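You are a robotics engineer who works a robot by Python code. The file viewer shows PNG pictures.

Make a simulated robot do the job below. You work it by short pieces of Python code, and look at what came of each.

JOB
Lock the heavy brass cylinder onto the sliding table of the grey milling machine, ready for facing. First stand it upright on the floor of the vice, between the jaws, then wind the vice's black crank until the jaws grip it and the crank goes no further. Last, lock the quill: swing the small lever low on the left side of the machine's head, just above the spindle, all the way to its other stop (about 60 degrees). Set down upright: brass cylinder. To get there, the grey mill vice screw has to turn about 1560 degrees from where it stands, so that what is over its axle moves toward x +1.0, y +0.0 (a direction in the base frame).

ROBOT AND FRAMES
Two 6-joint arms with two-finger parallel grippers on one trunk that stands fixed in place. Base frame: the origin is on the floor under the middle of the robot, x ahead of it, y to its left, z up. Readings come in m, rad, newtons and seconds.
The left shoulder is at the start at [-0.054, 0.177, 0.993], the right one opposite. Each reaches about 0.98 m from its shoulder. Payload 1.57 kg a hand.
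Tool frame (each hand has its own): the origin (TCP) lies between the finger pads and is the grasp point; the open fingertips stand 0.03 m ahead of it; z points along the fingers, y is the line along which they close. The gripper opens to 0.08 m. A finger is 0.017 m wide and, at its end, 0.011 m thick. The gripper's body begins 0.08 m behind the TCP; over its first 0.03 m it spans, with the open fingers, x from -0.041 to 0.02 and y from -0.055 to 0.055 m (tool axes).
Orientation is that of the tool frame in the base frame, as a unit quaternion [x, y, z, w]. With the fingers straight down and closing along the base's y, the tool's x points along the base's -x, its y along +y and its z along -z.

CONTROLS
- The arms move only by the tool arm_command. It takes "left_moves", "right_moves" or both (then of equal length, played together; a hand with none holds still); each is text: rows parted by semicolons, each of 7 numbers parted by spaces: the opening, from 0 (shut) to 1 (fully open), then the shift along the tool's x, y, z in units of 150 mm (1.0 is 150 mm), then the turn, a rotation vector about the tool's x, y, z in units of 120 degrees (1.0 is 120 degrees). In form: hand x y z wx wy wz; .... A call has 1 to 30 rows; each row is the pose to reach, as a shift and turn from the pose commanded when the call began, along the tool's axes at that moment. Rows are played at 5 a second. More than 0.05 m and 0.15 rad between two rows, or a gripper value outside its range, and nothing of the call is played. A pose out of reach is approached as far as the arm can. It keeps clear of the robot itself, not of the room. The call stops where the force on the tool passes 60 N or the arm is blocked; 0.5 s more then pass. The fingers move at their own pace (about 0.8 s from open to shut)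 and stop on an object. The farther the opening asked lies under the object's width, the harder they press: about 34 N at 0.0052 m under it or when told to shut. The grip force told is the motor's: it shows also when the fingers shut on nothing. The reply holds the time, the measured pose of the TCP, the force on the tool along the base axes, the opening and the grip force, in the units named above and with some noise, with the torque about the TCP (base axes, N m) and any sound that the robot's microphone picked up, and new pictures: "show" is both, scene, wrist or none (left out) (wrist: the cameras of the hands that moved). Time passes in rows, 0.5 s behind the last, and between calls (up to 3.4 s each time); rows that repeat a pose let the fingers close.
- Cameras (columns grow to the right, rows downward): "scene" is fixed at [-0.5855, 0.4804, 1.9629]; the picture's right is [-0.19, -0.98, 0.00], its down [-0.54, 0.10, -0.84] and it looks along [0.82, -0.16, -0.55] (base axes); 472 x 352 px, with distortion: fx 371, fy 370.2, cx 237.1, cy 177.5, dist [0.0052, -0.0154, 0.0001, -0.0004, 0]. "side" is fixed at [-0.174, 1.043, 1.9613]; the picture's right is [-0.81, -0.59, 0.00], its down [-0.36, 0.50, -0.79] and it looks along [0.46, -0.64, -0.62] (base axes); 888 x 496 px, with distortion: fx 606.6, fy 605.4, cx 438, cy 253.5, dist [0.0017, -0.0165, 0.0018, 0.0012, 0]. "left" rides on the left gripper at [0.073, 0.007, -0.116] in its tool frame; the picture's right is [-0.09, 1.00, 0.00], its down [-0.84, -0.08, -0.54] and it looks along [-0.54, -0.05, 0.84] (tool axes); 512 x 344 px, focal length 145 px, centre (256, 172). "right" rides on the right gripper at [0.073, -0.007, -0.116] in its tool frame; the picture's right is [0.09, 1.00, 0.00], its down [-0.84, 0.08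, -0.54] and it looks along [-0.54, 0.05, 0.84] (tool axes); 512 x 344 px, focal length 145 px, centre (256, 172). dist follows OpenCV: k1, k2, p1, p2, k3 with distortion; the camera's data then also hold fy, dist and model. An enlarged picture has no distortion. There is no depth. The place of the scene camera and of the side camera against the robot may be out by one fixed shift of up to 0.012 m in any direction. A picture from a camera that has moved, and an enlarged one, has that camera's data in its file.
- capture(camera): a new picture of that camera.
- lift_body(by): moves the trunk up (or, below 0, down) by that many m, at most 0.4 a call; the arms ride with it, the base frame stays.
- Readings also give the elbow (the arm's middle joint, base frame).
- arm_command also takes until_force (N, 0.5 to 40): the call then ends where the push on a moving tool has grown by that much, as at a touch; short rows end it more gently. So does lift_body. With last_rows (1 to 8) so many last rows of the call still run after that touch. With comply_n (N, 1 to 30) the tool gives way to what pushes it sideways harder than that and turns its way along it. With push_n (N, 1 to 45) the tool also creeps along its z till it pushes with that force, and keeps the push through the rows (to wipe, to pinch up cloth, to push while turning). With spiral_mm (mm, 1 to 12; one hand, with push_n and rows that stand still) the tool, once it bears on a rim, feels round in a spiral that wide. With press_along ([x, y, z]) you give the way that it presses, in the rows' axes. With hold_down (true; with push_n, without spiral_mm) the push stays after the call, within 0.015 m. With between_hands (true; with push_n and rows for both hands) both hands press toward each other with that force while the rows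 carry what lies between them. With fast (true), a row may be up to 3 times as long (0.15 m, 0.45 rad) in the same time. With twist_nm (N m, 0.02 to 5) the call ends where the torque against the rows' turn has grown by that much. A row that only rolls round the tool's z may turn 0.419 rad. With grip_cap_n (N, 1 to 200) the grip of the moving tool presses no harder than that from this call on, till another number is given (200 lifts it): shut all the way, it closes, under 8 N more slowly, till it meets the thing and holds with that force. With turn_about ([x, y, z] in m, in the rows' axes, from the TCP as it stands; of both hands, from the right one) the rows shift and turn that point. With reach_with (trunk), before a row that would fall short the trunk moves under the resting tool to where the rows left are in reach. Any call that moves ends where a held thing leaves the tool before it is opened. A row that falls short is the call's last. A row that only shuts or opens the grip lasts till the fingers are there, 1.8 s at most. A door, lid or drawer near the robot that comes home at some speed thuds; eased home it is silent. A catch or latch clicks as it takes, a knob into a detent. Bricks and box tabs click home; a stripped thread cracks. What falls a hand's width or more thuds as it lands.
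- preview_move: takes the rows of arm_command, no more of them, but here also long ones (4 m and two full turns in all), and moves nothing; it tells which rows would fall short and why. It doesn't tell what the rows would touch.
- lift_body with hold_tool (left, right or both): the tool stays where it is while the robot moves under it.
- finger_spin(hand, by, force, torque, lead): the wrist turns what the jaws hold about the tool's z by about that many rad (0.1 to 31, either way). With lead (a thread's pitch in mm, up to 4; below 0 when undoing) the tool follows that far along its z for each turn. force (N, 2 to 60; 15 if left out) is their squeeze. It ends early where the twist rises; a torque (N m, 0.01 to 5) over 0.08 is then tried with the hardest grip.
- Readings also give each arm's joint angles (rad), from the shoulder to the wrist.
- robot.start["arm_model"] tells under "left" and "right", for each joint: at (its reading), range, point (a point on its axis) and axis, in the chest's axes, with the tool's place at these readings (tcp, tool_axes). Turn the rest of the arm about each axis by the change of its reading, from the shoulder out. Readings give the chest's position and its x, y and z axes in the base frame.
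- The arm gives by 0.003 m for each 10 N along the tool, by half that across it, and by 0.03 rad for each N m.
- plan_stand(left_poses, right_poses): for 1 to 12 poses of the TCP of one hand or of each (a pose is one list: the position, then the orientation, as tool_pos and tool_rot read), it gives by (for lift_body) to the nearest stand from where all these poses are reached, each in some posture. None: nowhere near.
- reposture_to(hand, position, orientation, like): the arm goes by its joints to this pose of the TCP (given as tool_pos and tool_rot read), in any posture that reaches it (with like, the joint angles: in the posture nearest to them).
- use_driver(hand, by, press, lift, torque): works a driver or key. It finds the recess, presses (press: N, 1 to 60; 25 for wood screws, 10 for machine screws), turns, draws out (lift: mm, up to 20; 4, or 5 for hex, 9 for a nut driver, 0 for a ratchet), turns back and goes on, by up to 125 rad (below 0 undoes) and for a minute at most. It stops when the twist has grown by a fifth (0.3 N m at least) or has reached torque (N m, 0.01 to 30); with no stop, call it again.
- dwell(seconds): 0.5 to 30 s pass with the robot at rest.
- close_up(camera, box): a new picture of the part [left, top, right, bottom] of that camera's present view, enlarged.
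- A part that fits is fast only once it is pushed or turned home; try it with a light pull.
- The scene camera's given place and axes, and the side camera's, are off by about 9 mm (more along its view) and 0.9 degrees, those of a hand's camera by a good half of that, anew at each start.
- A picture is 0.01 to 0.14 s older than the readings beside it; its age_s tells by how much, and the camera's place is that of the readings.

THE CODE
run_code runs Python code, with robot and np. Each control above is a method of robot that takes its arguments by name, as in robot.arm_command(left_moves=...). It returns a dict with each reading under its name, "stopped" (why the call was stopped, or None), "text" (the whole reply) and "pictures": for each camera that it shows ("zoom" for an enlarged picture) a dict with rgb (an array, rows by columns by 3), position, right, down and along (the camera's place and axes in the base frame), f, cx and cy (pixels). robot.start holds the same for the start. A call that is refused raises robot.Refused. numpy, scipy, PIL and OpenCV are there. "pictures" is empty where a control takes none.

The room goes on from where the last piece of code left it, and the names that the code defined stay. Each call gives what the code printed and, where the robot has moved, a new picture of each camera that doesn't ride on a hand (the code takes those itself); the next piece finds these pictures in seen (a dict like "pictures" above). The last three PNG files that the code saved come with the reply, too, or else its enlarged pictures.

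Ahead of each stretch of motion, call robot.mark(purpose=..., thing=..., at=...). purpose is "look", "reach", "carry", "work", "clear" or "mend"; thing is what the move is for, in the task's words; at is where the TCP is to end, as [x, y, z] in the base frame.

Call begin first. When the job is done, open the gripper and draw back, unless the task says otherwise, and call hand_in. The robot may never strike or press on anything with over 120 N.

Request:
begin()

```text
The code runs in /workdir/runs/start0.
time: 0.0
left_tool_pos: [0.4846, 0.1766, 1.1821]
left_tool_rot: [-0.001, 1.0, 0.0, 0.0]
left_contact_force: [0.6, -0.4, 1.2]
left_torque: [-0.01, 0.01, 0.02]
left_width: 0.08
left_grasp_force: 0.1
left_joint angles: [0.0, 0.283, 0.0, 1.073, 0.0, 1.429, 0.0]
left_elbow: [0.0866, 0.1771, 1.3027]
right_tool_pos: [0.3798, -0.1779, 1.1809]
right_tool_rot: [0.0, 1.0, 0.0, 0.0]
right_contact_force: [-0.5, 0.1, -0.6]
right_torque: [-0.02, -0.01, -0.01]
right_width: 0.0799
right_grasp_force: 0.1
right_joint angles: [0.0, -0.061, 0.0, 1.175, 0.0, 1.429, 0.0]
right_elbow: [-0.0257, -0.1797, 1.3346]
trunk travel left (down, up): [-0.276, 0.052]
chest position: [-0.0834, 0.0008, 0.9975]
chest axes: [[0.99, 0.0, -0.1413], [0.0, 1.0, 0.0], [0.1413, 0.0, 0.99]]
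at 0 s; pictures: scene, side
```

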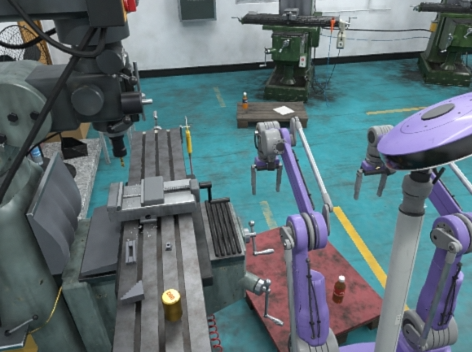

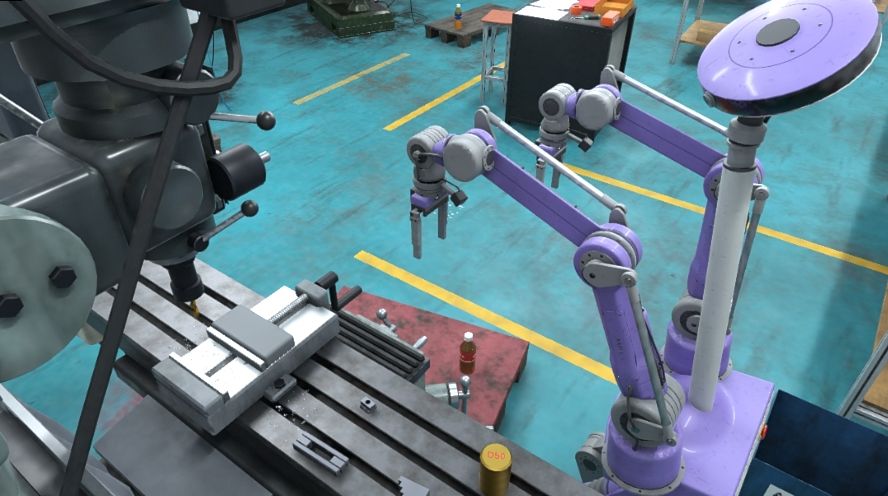

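```python
print(robot.start.keys())
print(robot.start['arm_model'])
for k,v in robot.start['pictures'].items():
    print(k,{a:b for a,b in v.items() if a!='rgb'})
from PIL import Image
def save(p,name): Image.fromarray(np.asarray(p['rgb']).astype(np.uint8)).save(name)
z1=robot.close_up(camera='side',box=[140,250,380,440])['pictures']['zoom']
z2=robot.close_up(camera='scene',box=[90,150,230,250])['pictures']['zoom']
z3=robot.close_up(camera='side',box=[140,90,300,330])['pictures']['zoom']
print({a:b for a,b in z1.items() if a!='rgb'}, z1['rgb'].shape)
```

```text
dict_keys(['stopped', 'text', 'time', 'left_tool_pos', 'left_tool_rot', 'left_contact_force', 'left_torque', 'left_width', 'left_grasp_force', 'left_joint angles', 'left_elbow', 'right_tool_pos', 'right_tool_rot', 'right_contact_force', 'right_torque', 'right_width', 'right_grasp_force', 'right_joint angles', 'right_elbow', 'trunk travel left (down, up)', 'chest position', 'chest axes', 'pictures', 'arm_model'])
{'left': {'at': [0.00035, 0.28292, 0.0, 1.07303, 0.0, 1.4289, -0.00052], 'range': [[-2.25147, 2.25147], [-0.90757, 1.46608], [0.0, 0.0], [0.48869, 2.9147], [-2.86234, 2.86234], [-2.00713, 2.00713], [-3.00197, 3.00197]], 'point': [[0.03, 0.1766, -0.1619], [0.03, 0.1766, 0.0], [0.0587, 0.1766, 0.0989], [0.1258, 0.1766, 0.3296], [0.4042, 0.1767, 0.4808], [0.5042, 0.1768, 0.4808], [0.5134, 0.1768, 0.4165]], 'axis': [[0.0, 0.0, 1.0], [0.0, 0.0, 0.0], [0.0, 0.0, 0.0], [0.0, 0.0, 0.0], [-1.0, -0.0004, 0.0], [-0.0004, 1.0, -0.0001], [-0.1415, 0.0, 0.99]], 'slides': [False, False, False, False, False, False, False], 'tcp': [0.5353, 0.1768, 0.263], 'tool_axes': [[-0.99, 0.0, -0.1415], [0.0, 1.0, 0.0], [0.1415, 0.0, -0.99]]}, 'right': {'at': [0.0, -0.06039, 0.0, 1.17443, -0.00017, 1.42873, 0.00017], 'range': [[-2.25147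, 2.25147], [-0.90757, 1.46608], [0.0, 0.0], [0.48869, 2.9147], [-2.86234, 2.86234], [-2.00713, 2.00713], [-3.00197, 3.00197]], 'point': [[0.03, -0.1766, -0.1619], [0.03, -0.1766, 0.0], [0.0238, -0.1766, 0.1028], [0.0093, -0.1766, 0.3426], [0.3015, -0.1766, 0.4649], [0.4015, -0.1766, 0.4649], [0.4107, -0.1766, 0.4005]], 'axis': [[0.0, 0.0, -1.0], [0.0, 0.0, 0.0], [0.0, 0.0, 0.0], [0.0, 0.0, 0.0], [1.0, 0.0, 0.0], [0.0, 1.0, -0.0001], [0.1416, -0.0001, -0.9899]], 'slides': [False, False, False, False, False, False, False], 'tcp': [0.4327, -0.1766, 0.2471], 'tool_axes': [[-0.9899, 0.0001, -0.1416], [0.0001, 1.0, -0.0001], [0.1416, -0.0001, -0.9899]]}}
scene {'position': array([-0.5855,  0.4804,  1.9629]), 'right': array([-0.187 , -0.9824,  0.    ]), 'down': array([-0.5392,  0.1026, -0.8359]), 'along': array([ 0.8212, -0.1563, -0.5489]), 'f': 371.0, 'cx': 237.1, 'cy': 177.5, 'fy': 370.2, 'dist': array([ 0.0052, -0.0154,  0.0001, -0.0004,  0.    ]), 'model': 'radial', 'age_s': 0.094}
right {'position': array([ 0.3062, -0.1837,  1.297 ]), 'right': array([-9.260e-02,  9.957e-01, -9.000e-04]), 'down': array([0.8367, 0.0783, 0.542 ]), 'along': array([ 0.5397,  0.0494, -0.8404]), 'f': 145.4, 'cx': 256.0, 'cy': 172.0, 'age_s': 0.091}
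left {'position': array([0.4101, 0.182 , 1.299 ]), 'right': array([9.090e-02, 9.958e-01, 3.000e-04]), 'down': array([ 0.8373, -0.0766,  0.5414]), 'along': array([ 0.5392, -0.049 , -0.8408]), 'f': 145.4, 'cx': 256.0, 'cy': 172.0, 'age_s': 0.069}
side {'position': array([-0.174 ,  1.043 ,  1.9613]), 'right': array([-0.8076, -0.5897,  0.    ]), 'down': array([-0.3628,  0.4969, -0.7883]), 'along': array([ 0.4649, -0.6367, -0.6153]), 'f': 606.6, 'cx': 438.0, 'cy': 253.5, 'fy': 605.4, 'dist': array([ 0.0017, -0.0165,  0.0018,  0.0012,  0.    ]), 'model': 'radial', 'age_s': 0.081}
{'position': array([-0.174 ,  1.043 ,  1.9613]), 'right': array([-0.8076, -0.5897,  0.    ]), 'down': array([-0.3628,  0.4969, -0.7883]), 'along': array([ 0.4649, -0.6367, -0.6153]), 'f': 1586.6, 'cx': 910.4, 'cy': 9.8, 'age_s': 0.081} (498, 888, 3)
at 0 s; pictures: 002_zoom.png, 003_zoom.png, 004_zoom.png
```

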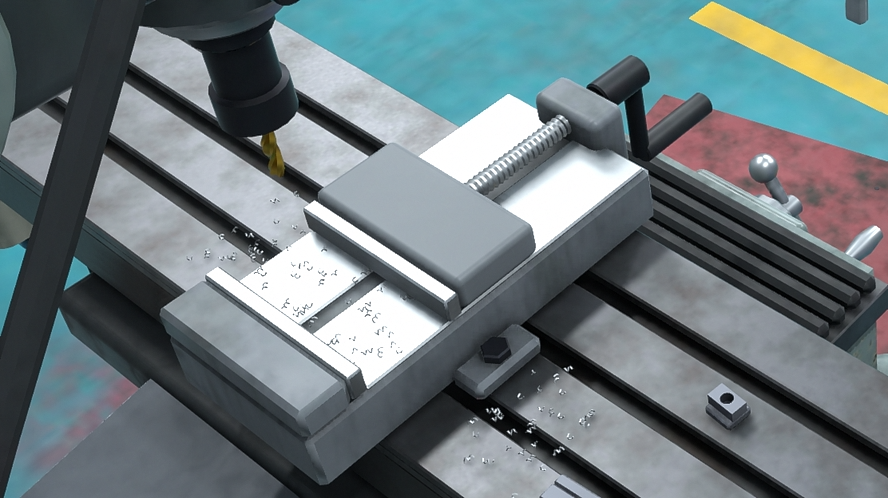

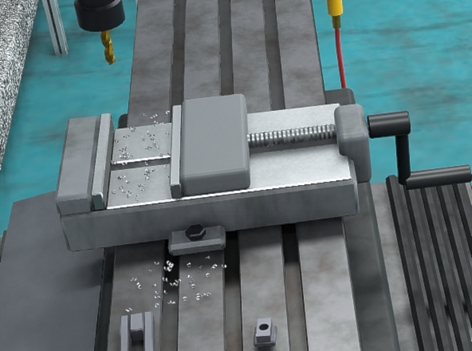

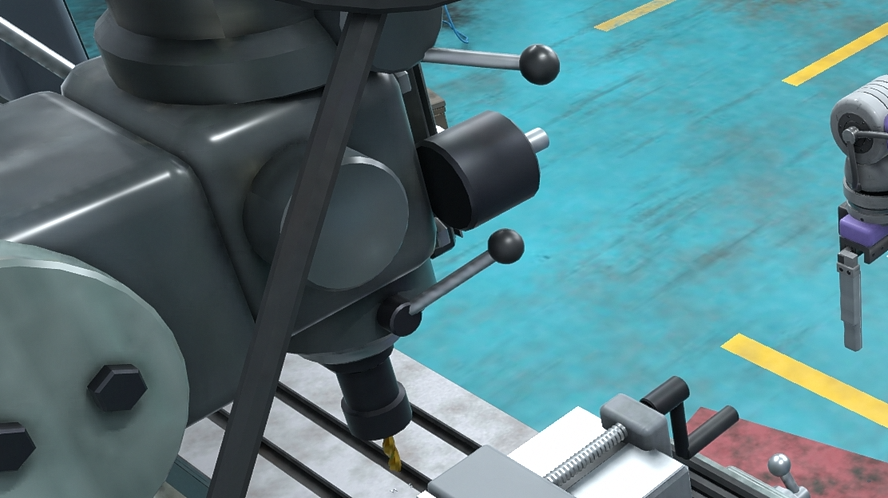

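```python
import cv2
from scipy.spatial.transform import Rotation as R
def ray(p,u,v):
    if p.get('dist') is not None and 'dist' in p:
        K=np.array([[p['f'],0,p['cx']],[0,p.get('fy',p['f']),p['cy']],[0,0,1.]])
        x,y=cv2.undistortPoints(np.array([[[u,v]]],float),K,np.array(p['dist'],float))[0,0]
    else:
        x=(u-p['cx'])/p['f']; y=(v-p['cy'])/p.get('fy',p['f'])
    d=x*np.array(p['right'])+y*np.array(p['down'])+np.array(p['along'])
    return np.array(p['position'],float),d/np.linalg.norm(d)
def tri(*obs):
    A=np.zeros((3,3));b=np.zeros(3);rs=[ray(*o) for o in obs]
    for o,d in rs:
        M=np.eye(3)-np.outer(d,d);A+=M;b+=M@o
    X=np.linalg.solve(A,b)
    return X,[float(np.linalg.norm(np.cross(X-o,d))) for o,d in rs]
def proj(p,X):
    d=np.array(X)-p['position'];z=d@p['along']
    return np.array([p['cx']+p['f']*(d@p['right'])/z,p['cy']+p.get('fy',p['f'])*(d@p['down'])/z])
def onz(p,u,v,z):
    o,d=ray(p,u,v);return o+d*(z-o[2])/d[2]
def zoom(cam,box,name=None,sc=1):
    p=robot.close_up(camera=cam,box=box)['pictures']['zoom']
    if sc!=1:
        p=dict(p);p['rgb']=cv2.resize(np.asarray(p['rgb']).astype(np.uint8),None,fx=sc,fy=sc,interpolation=cv2.INTER_CUBIC)
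        p['f']*=sc;p['cx']=(p['cx']+.5)*sc-.5;p['cy']=(p['cy']+.5)*sc-.5
    if name: save(p,name)
    return p
np.set_printoptions(precision=4,suppress=True)
c_s=zoom('scene',[140,278,210,330],'a.png',2)
c_d=zoom('side',[440,430,560,496],'b.png')
q_s=zoom('scene',[90,80,170,140],'c.png',2)
```

```text
at 0 s; pictures: a.png, b.png, c.png
```

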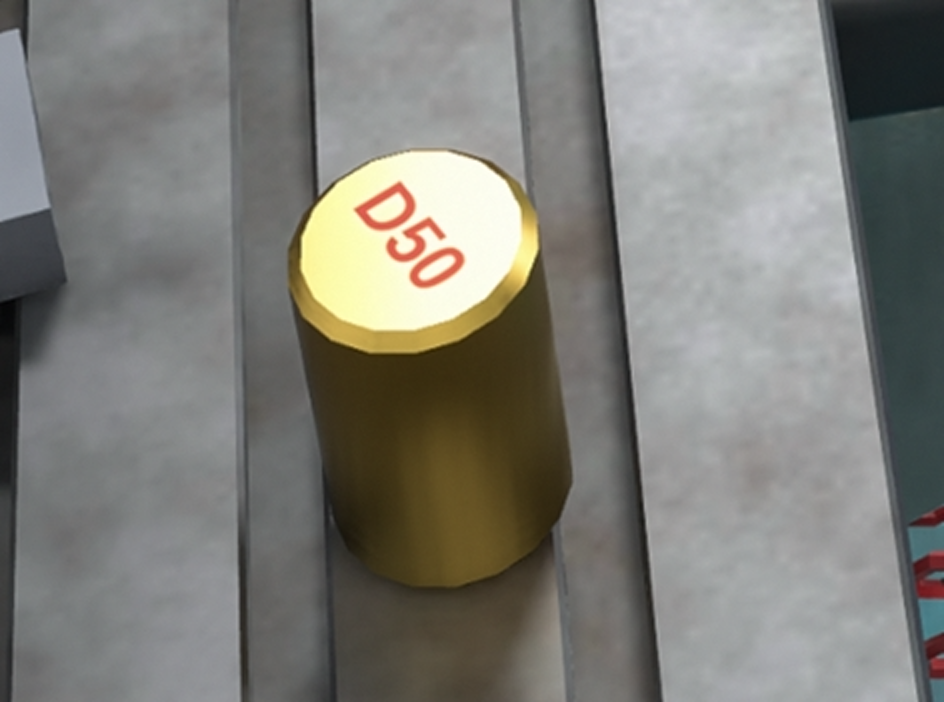

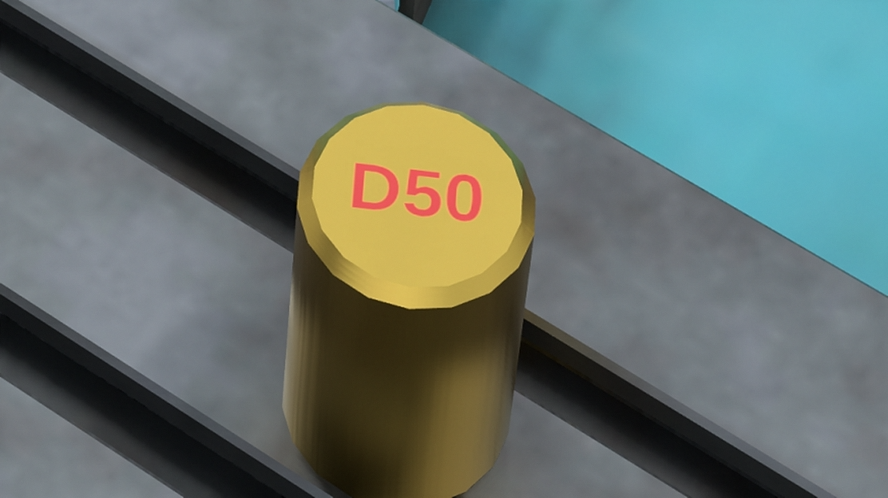

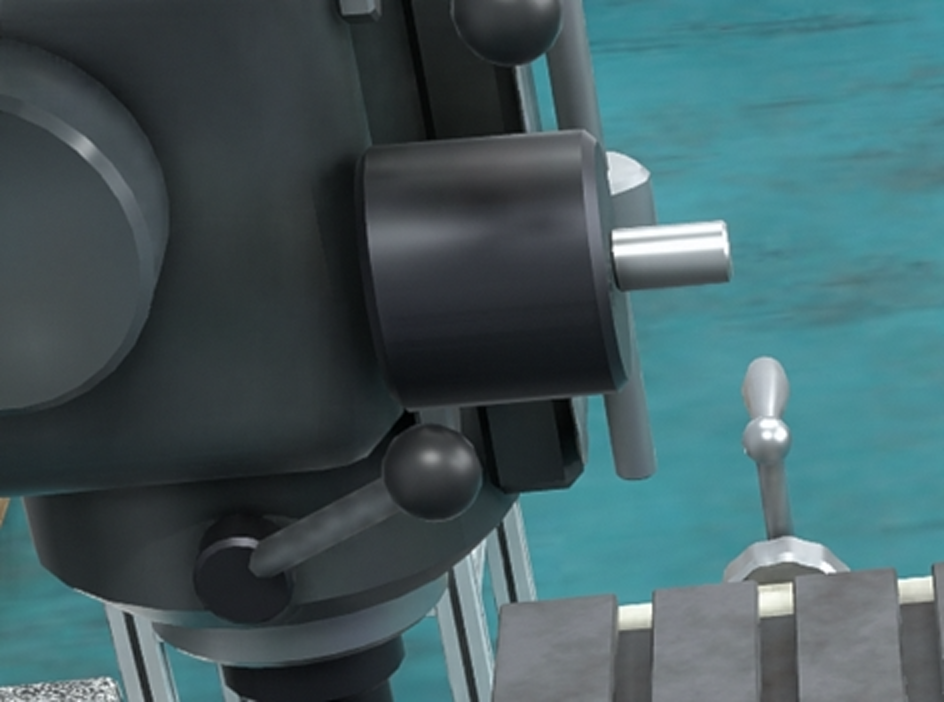

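```python
print('cyl top',tri((c_s,411,240),(c_d,417,195)))
q_d=zoom('side',[170,185,290,260],'a.png')
k_s=zoom('scene',[180,172,240,212],'b.png',2)
k_d=zoom('side',[280,262,380,322],'c.png')
```

```text
cyl top (array([0.0854, 0.5401, 1.1434]), [0.013450401081219589, 0.013450401081219551])
at 0 s; pictures: a.png, b.png, c.png
```

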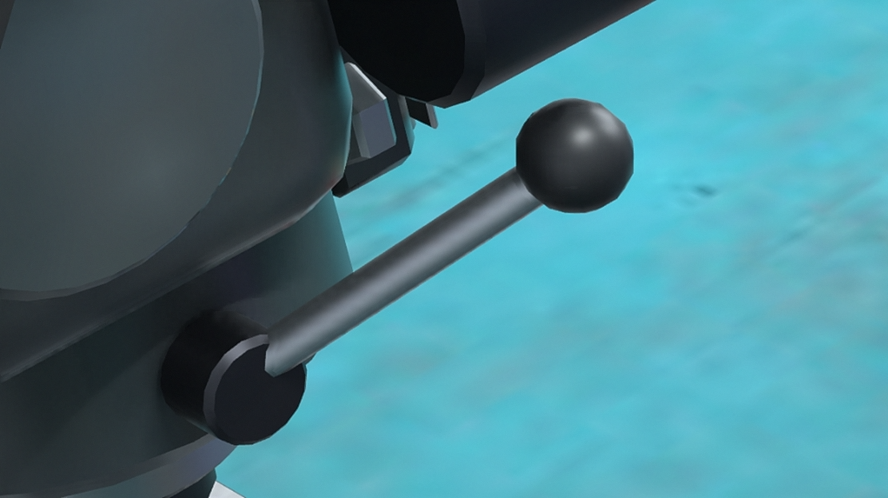

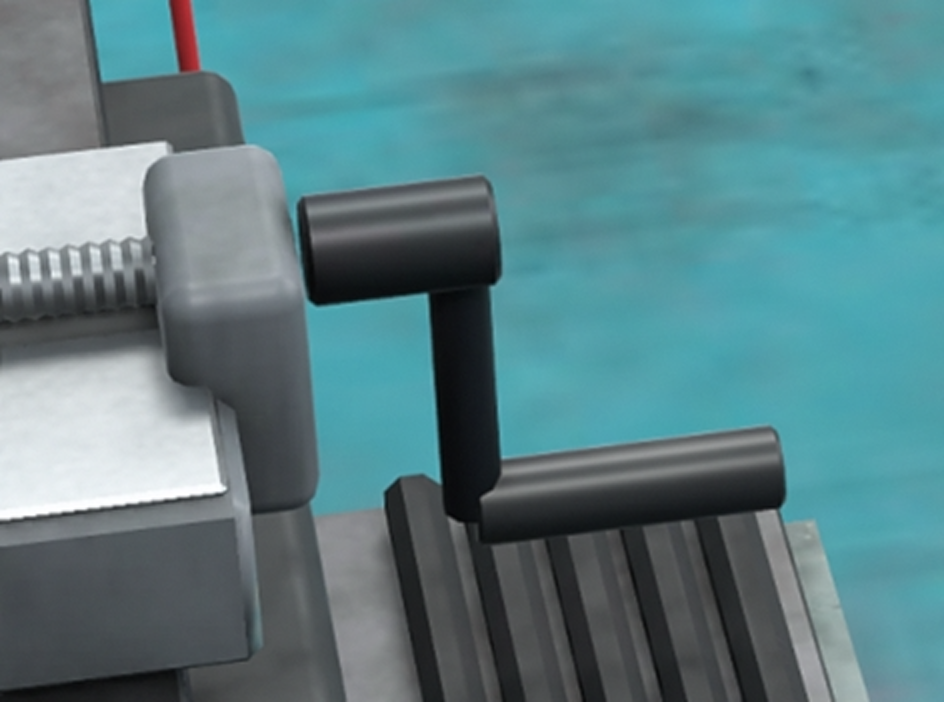

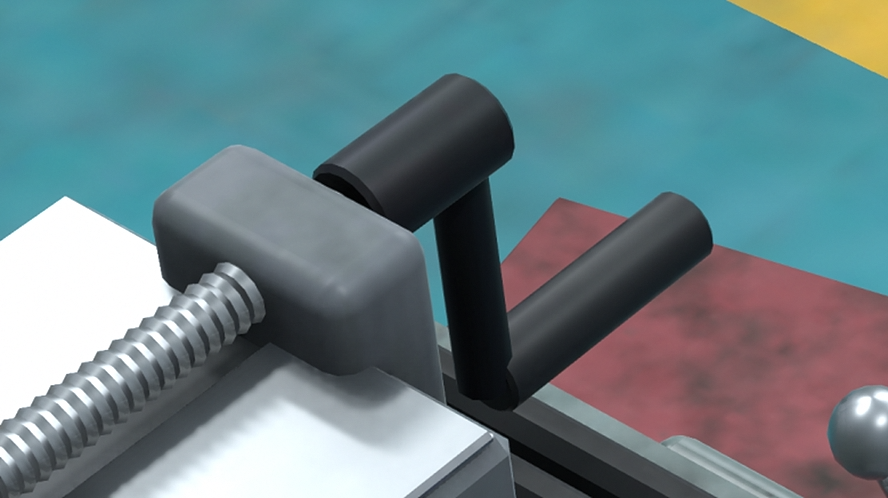

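```python
L0=robot.capture(camera='left')['pictures']['left']; R0=robot.capture(camera='right')['pictures']['right']
def up(p,sc,name=None):
    p=dict(p);p['rgb']=cv2.resize(np.asarray(p['rgb']).astype(np.uint8),None,fx=sc,fy=sc,interpolation=cv2.INTER_CUBIC)
    p['f']*=sc;p['cx']=(p['cx']+.5)*sc-.5;p['cy']=(p['cy']+.5)*sc-.5
    if 'fy' in p: p['fy']*=sc
    if name: save(p,name)
    return p
L0u=up(L0,2,'a.png');R0u=up(R0,2,'b.png')
S0=robot.capture(camera='scene')['pictures']['scene'];S0u=up(S0,2,'c.png')
```

```text
at 0 s; pictures: a.png, b.png, c.png
```

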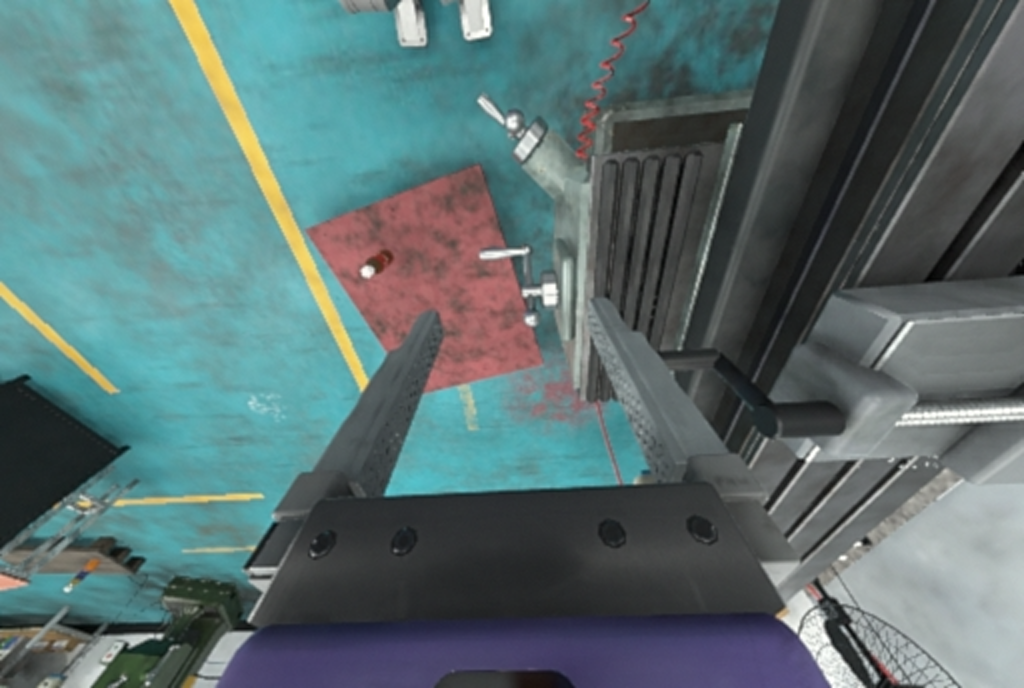

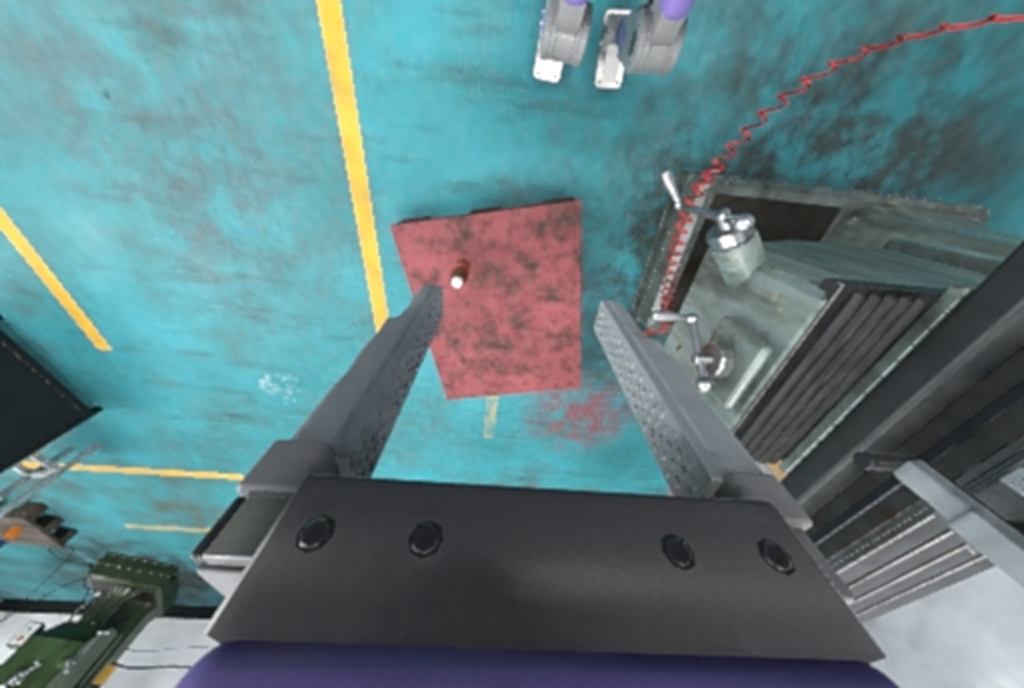

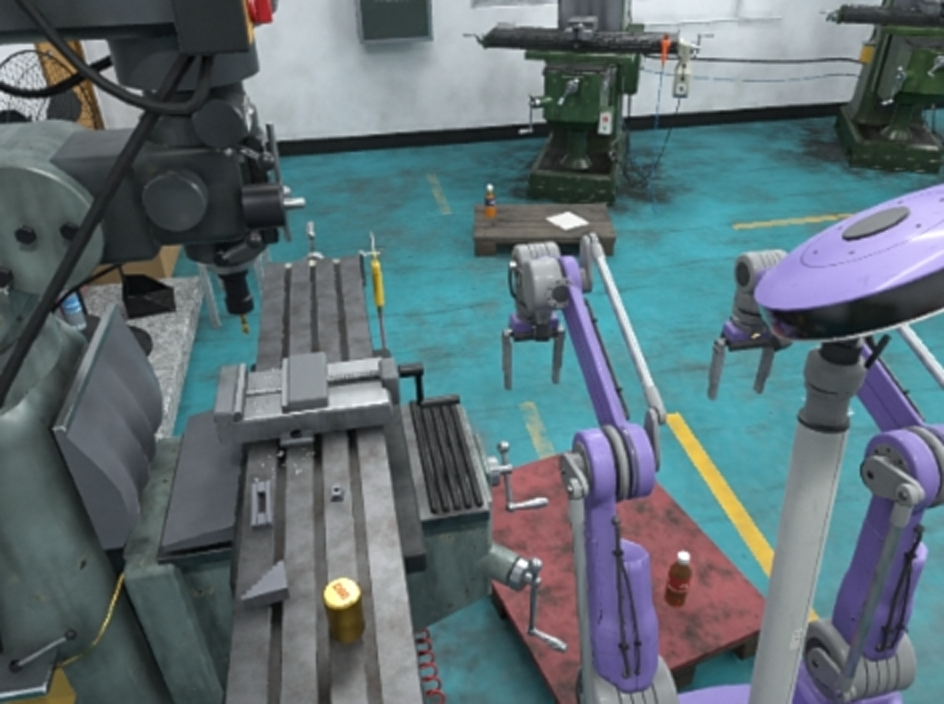

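```python
f_s=zoom('scene',[240,155,300,200],'a.png',2)
f_d=zoom('side',[380,190,500,265],'b.png')
g_s=zoom('scene',[342,160,402,205],'c.png',2)
st=robot.start
def tp(pos,rot,v): return np.array(pos)+R.from_quat(rot).apply(v)
for s in (1,-1):
    X=tp(st['left_tool_pos'],st['left_tool_rot'],[0,s*0.0455,0.03]);print(X,proj(f_s,X),proj(f_d,X))
    X=tp(st['right_tool_pos'],st['right_tool_rot'],[0,s*0.0455,0.03]);print(X,proj(g_s,X))
```

```text
[0.4845 0.2221 1.1521] [187.4447 665.3125] [286.2635 394.7868]
[ 0.3798 -0.1324  1.1509] [196.4898 686.2827]
[0.4847 0.1311 1.1521] [559.0703 622.5518] [447.5954 264.5278]
[ 0.3798 -0.2234  1.1509] [560.3855 641.9084]
at 0 s; pictures: a.png, b.png, c.png
```

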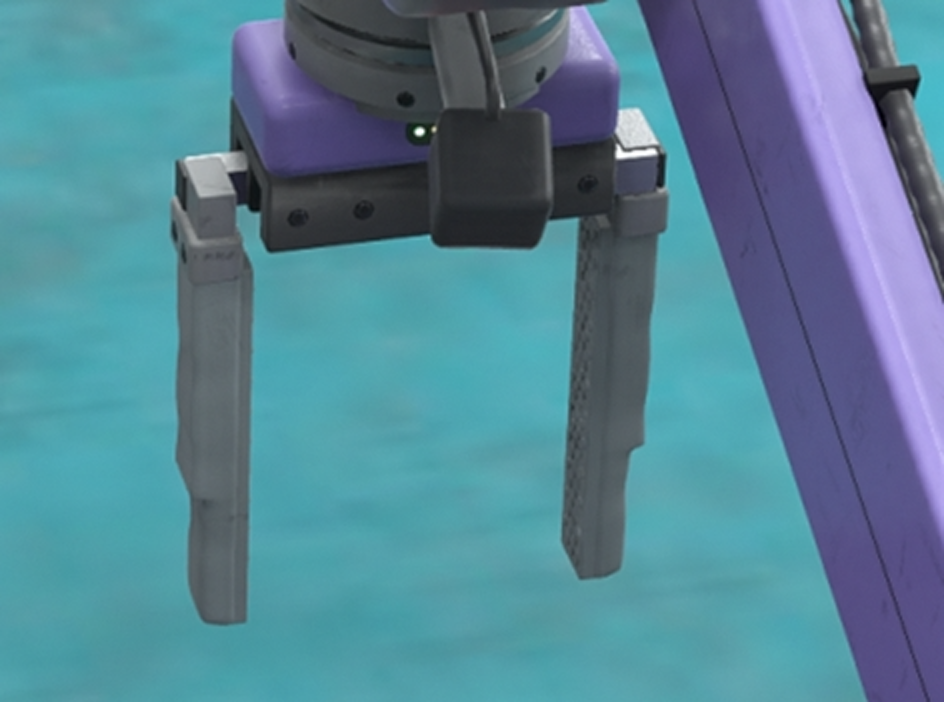

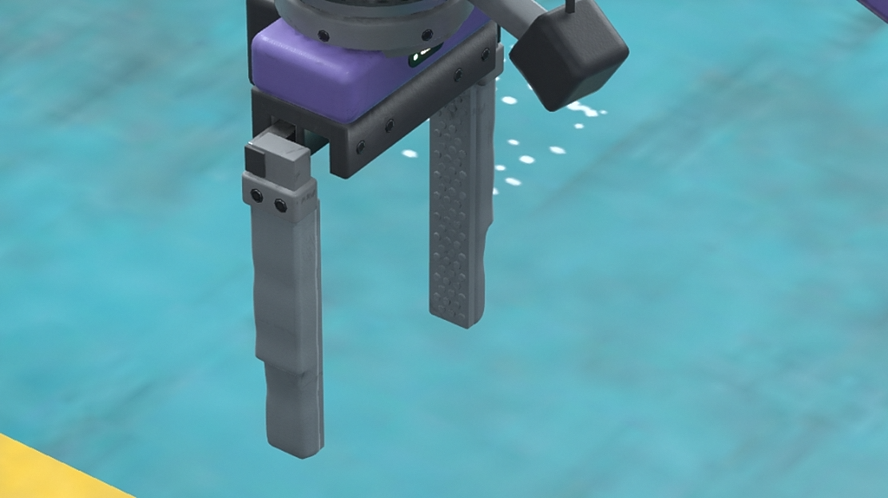

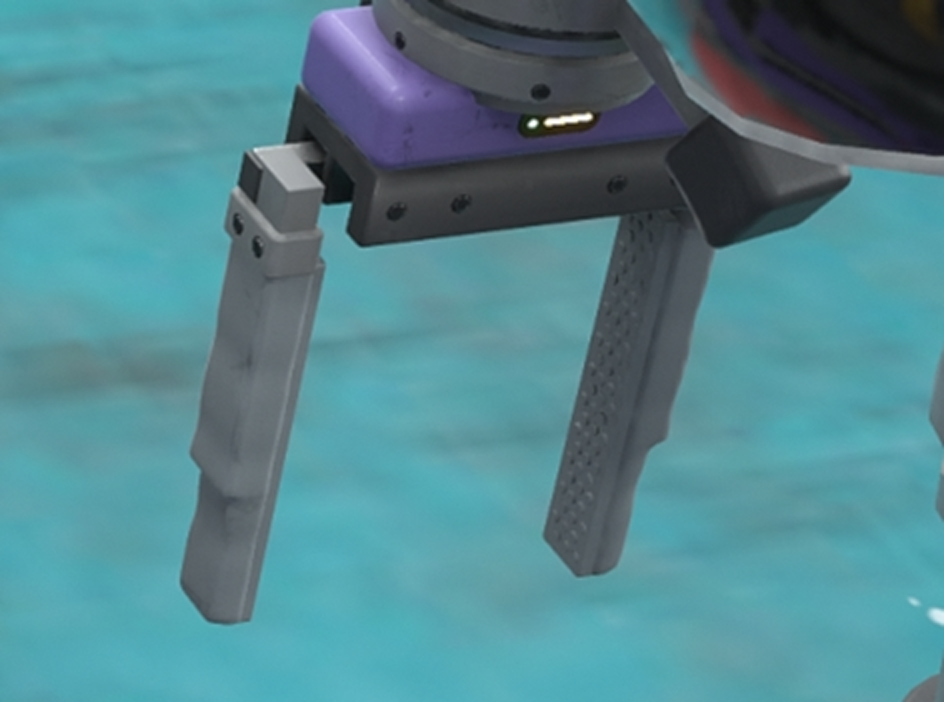

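```python
g_d=zoom('side',[500,130,620,200],'a.png')
h_d=zoom('side',[330,235,550,420],'b.png')
h_s=zoom('scene',[230,190,390,335],'c.png',2)
```

```text
at 0 s; pictures: a.png, b.png, c.png
```

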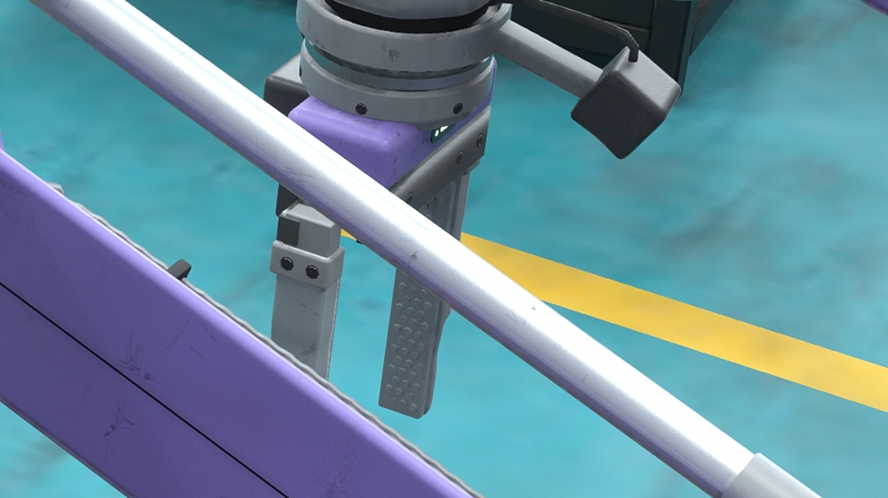

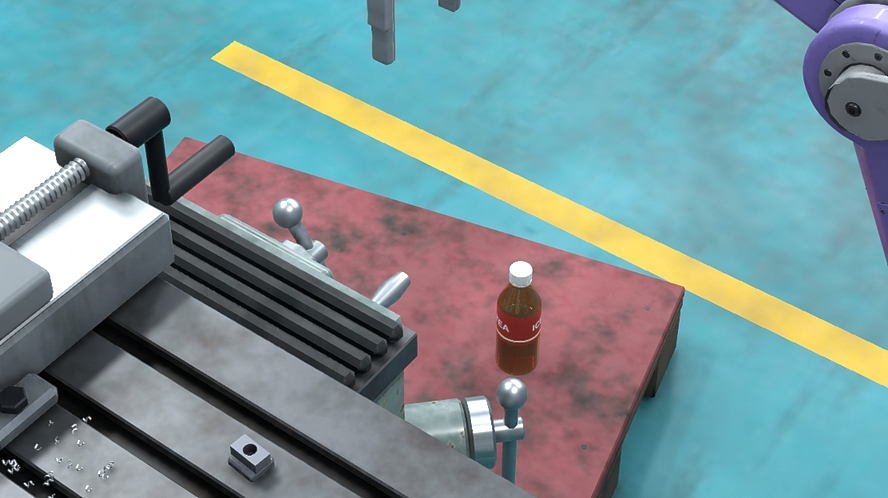

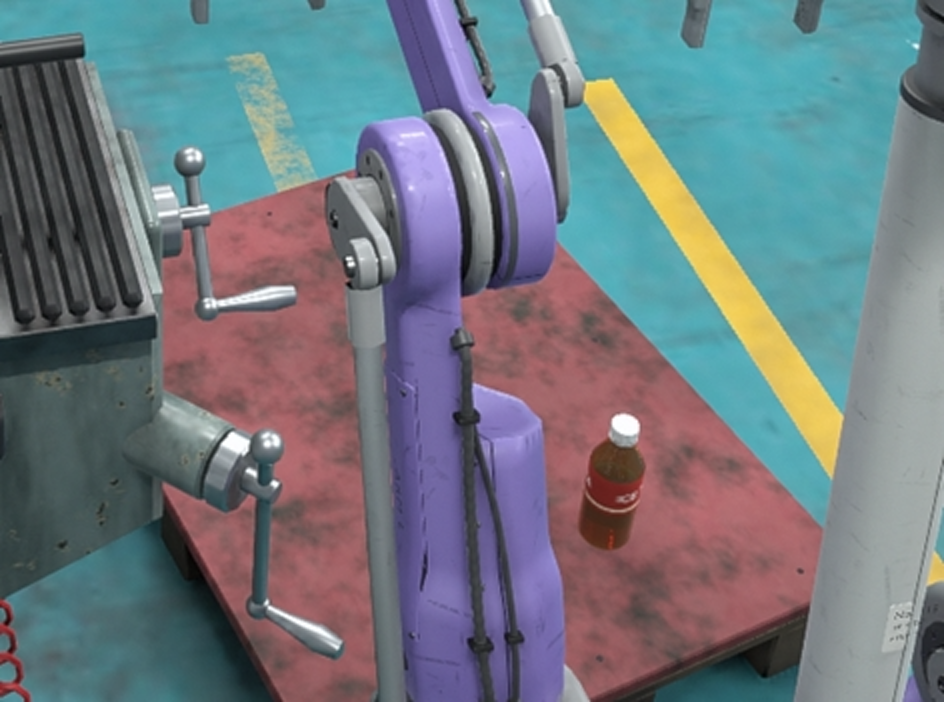

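```python
v_d=zoom('side',[145,300,305,440],'a.png')
v_s=zoom('scene',[100,165,175,228],'b.png',2)
w_s=zoom('scene',[110,210,200,310],'c.png',2)
```

```text
at 0 s; pictures: a.png, b.png, c.png
```

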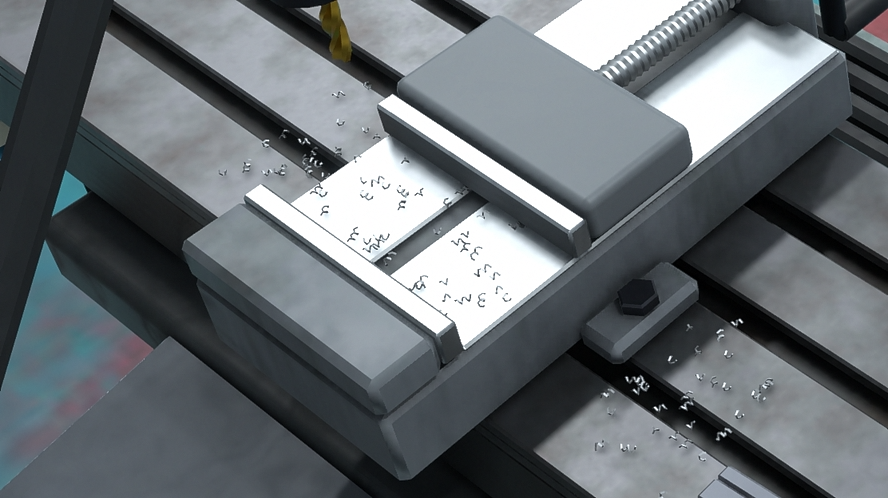

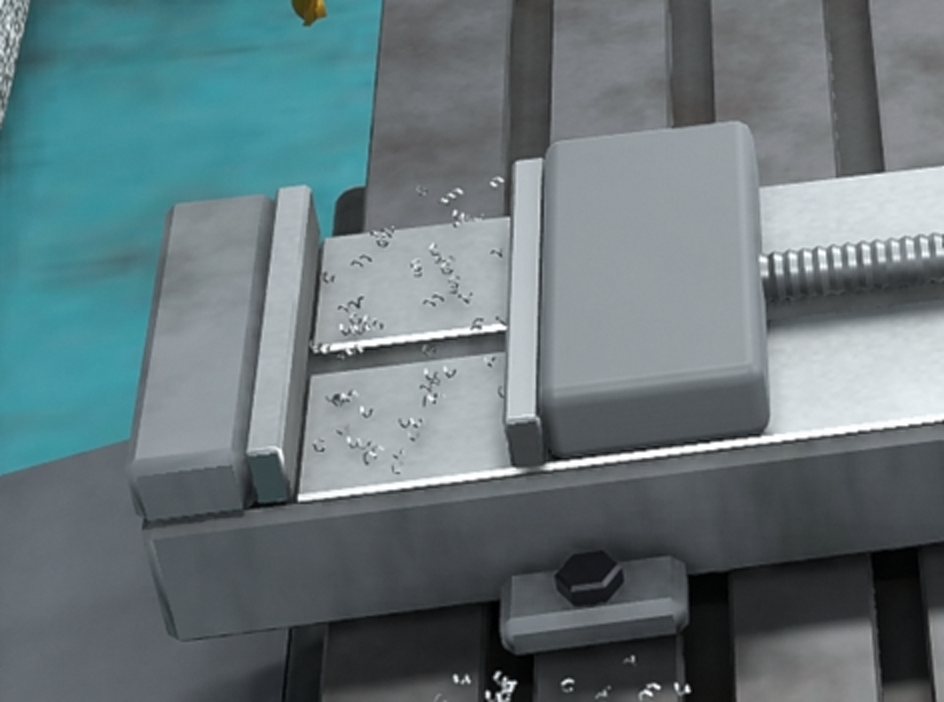

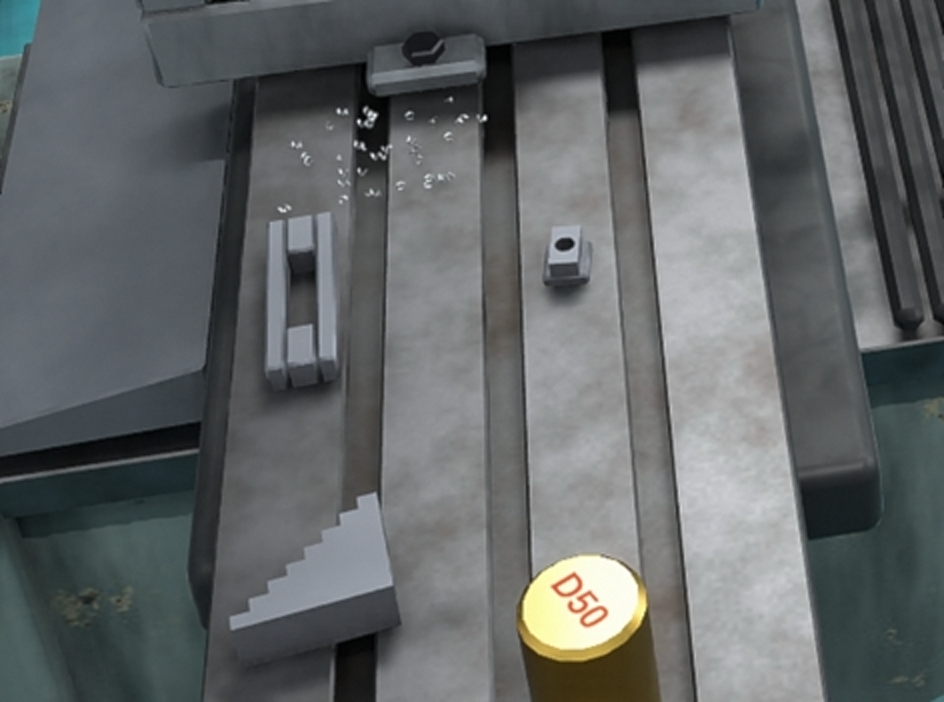

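```python
l1=zoom('left',[145,40,325,200],'a.png',2)
l2=zoom('left',[320,130,512,260],'b.png',2)
r1=zoom('right',[185,75,385,210],'c.png',2)
```

```text
at 0 s; pictures: a.png, b.png, c.png
```

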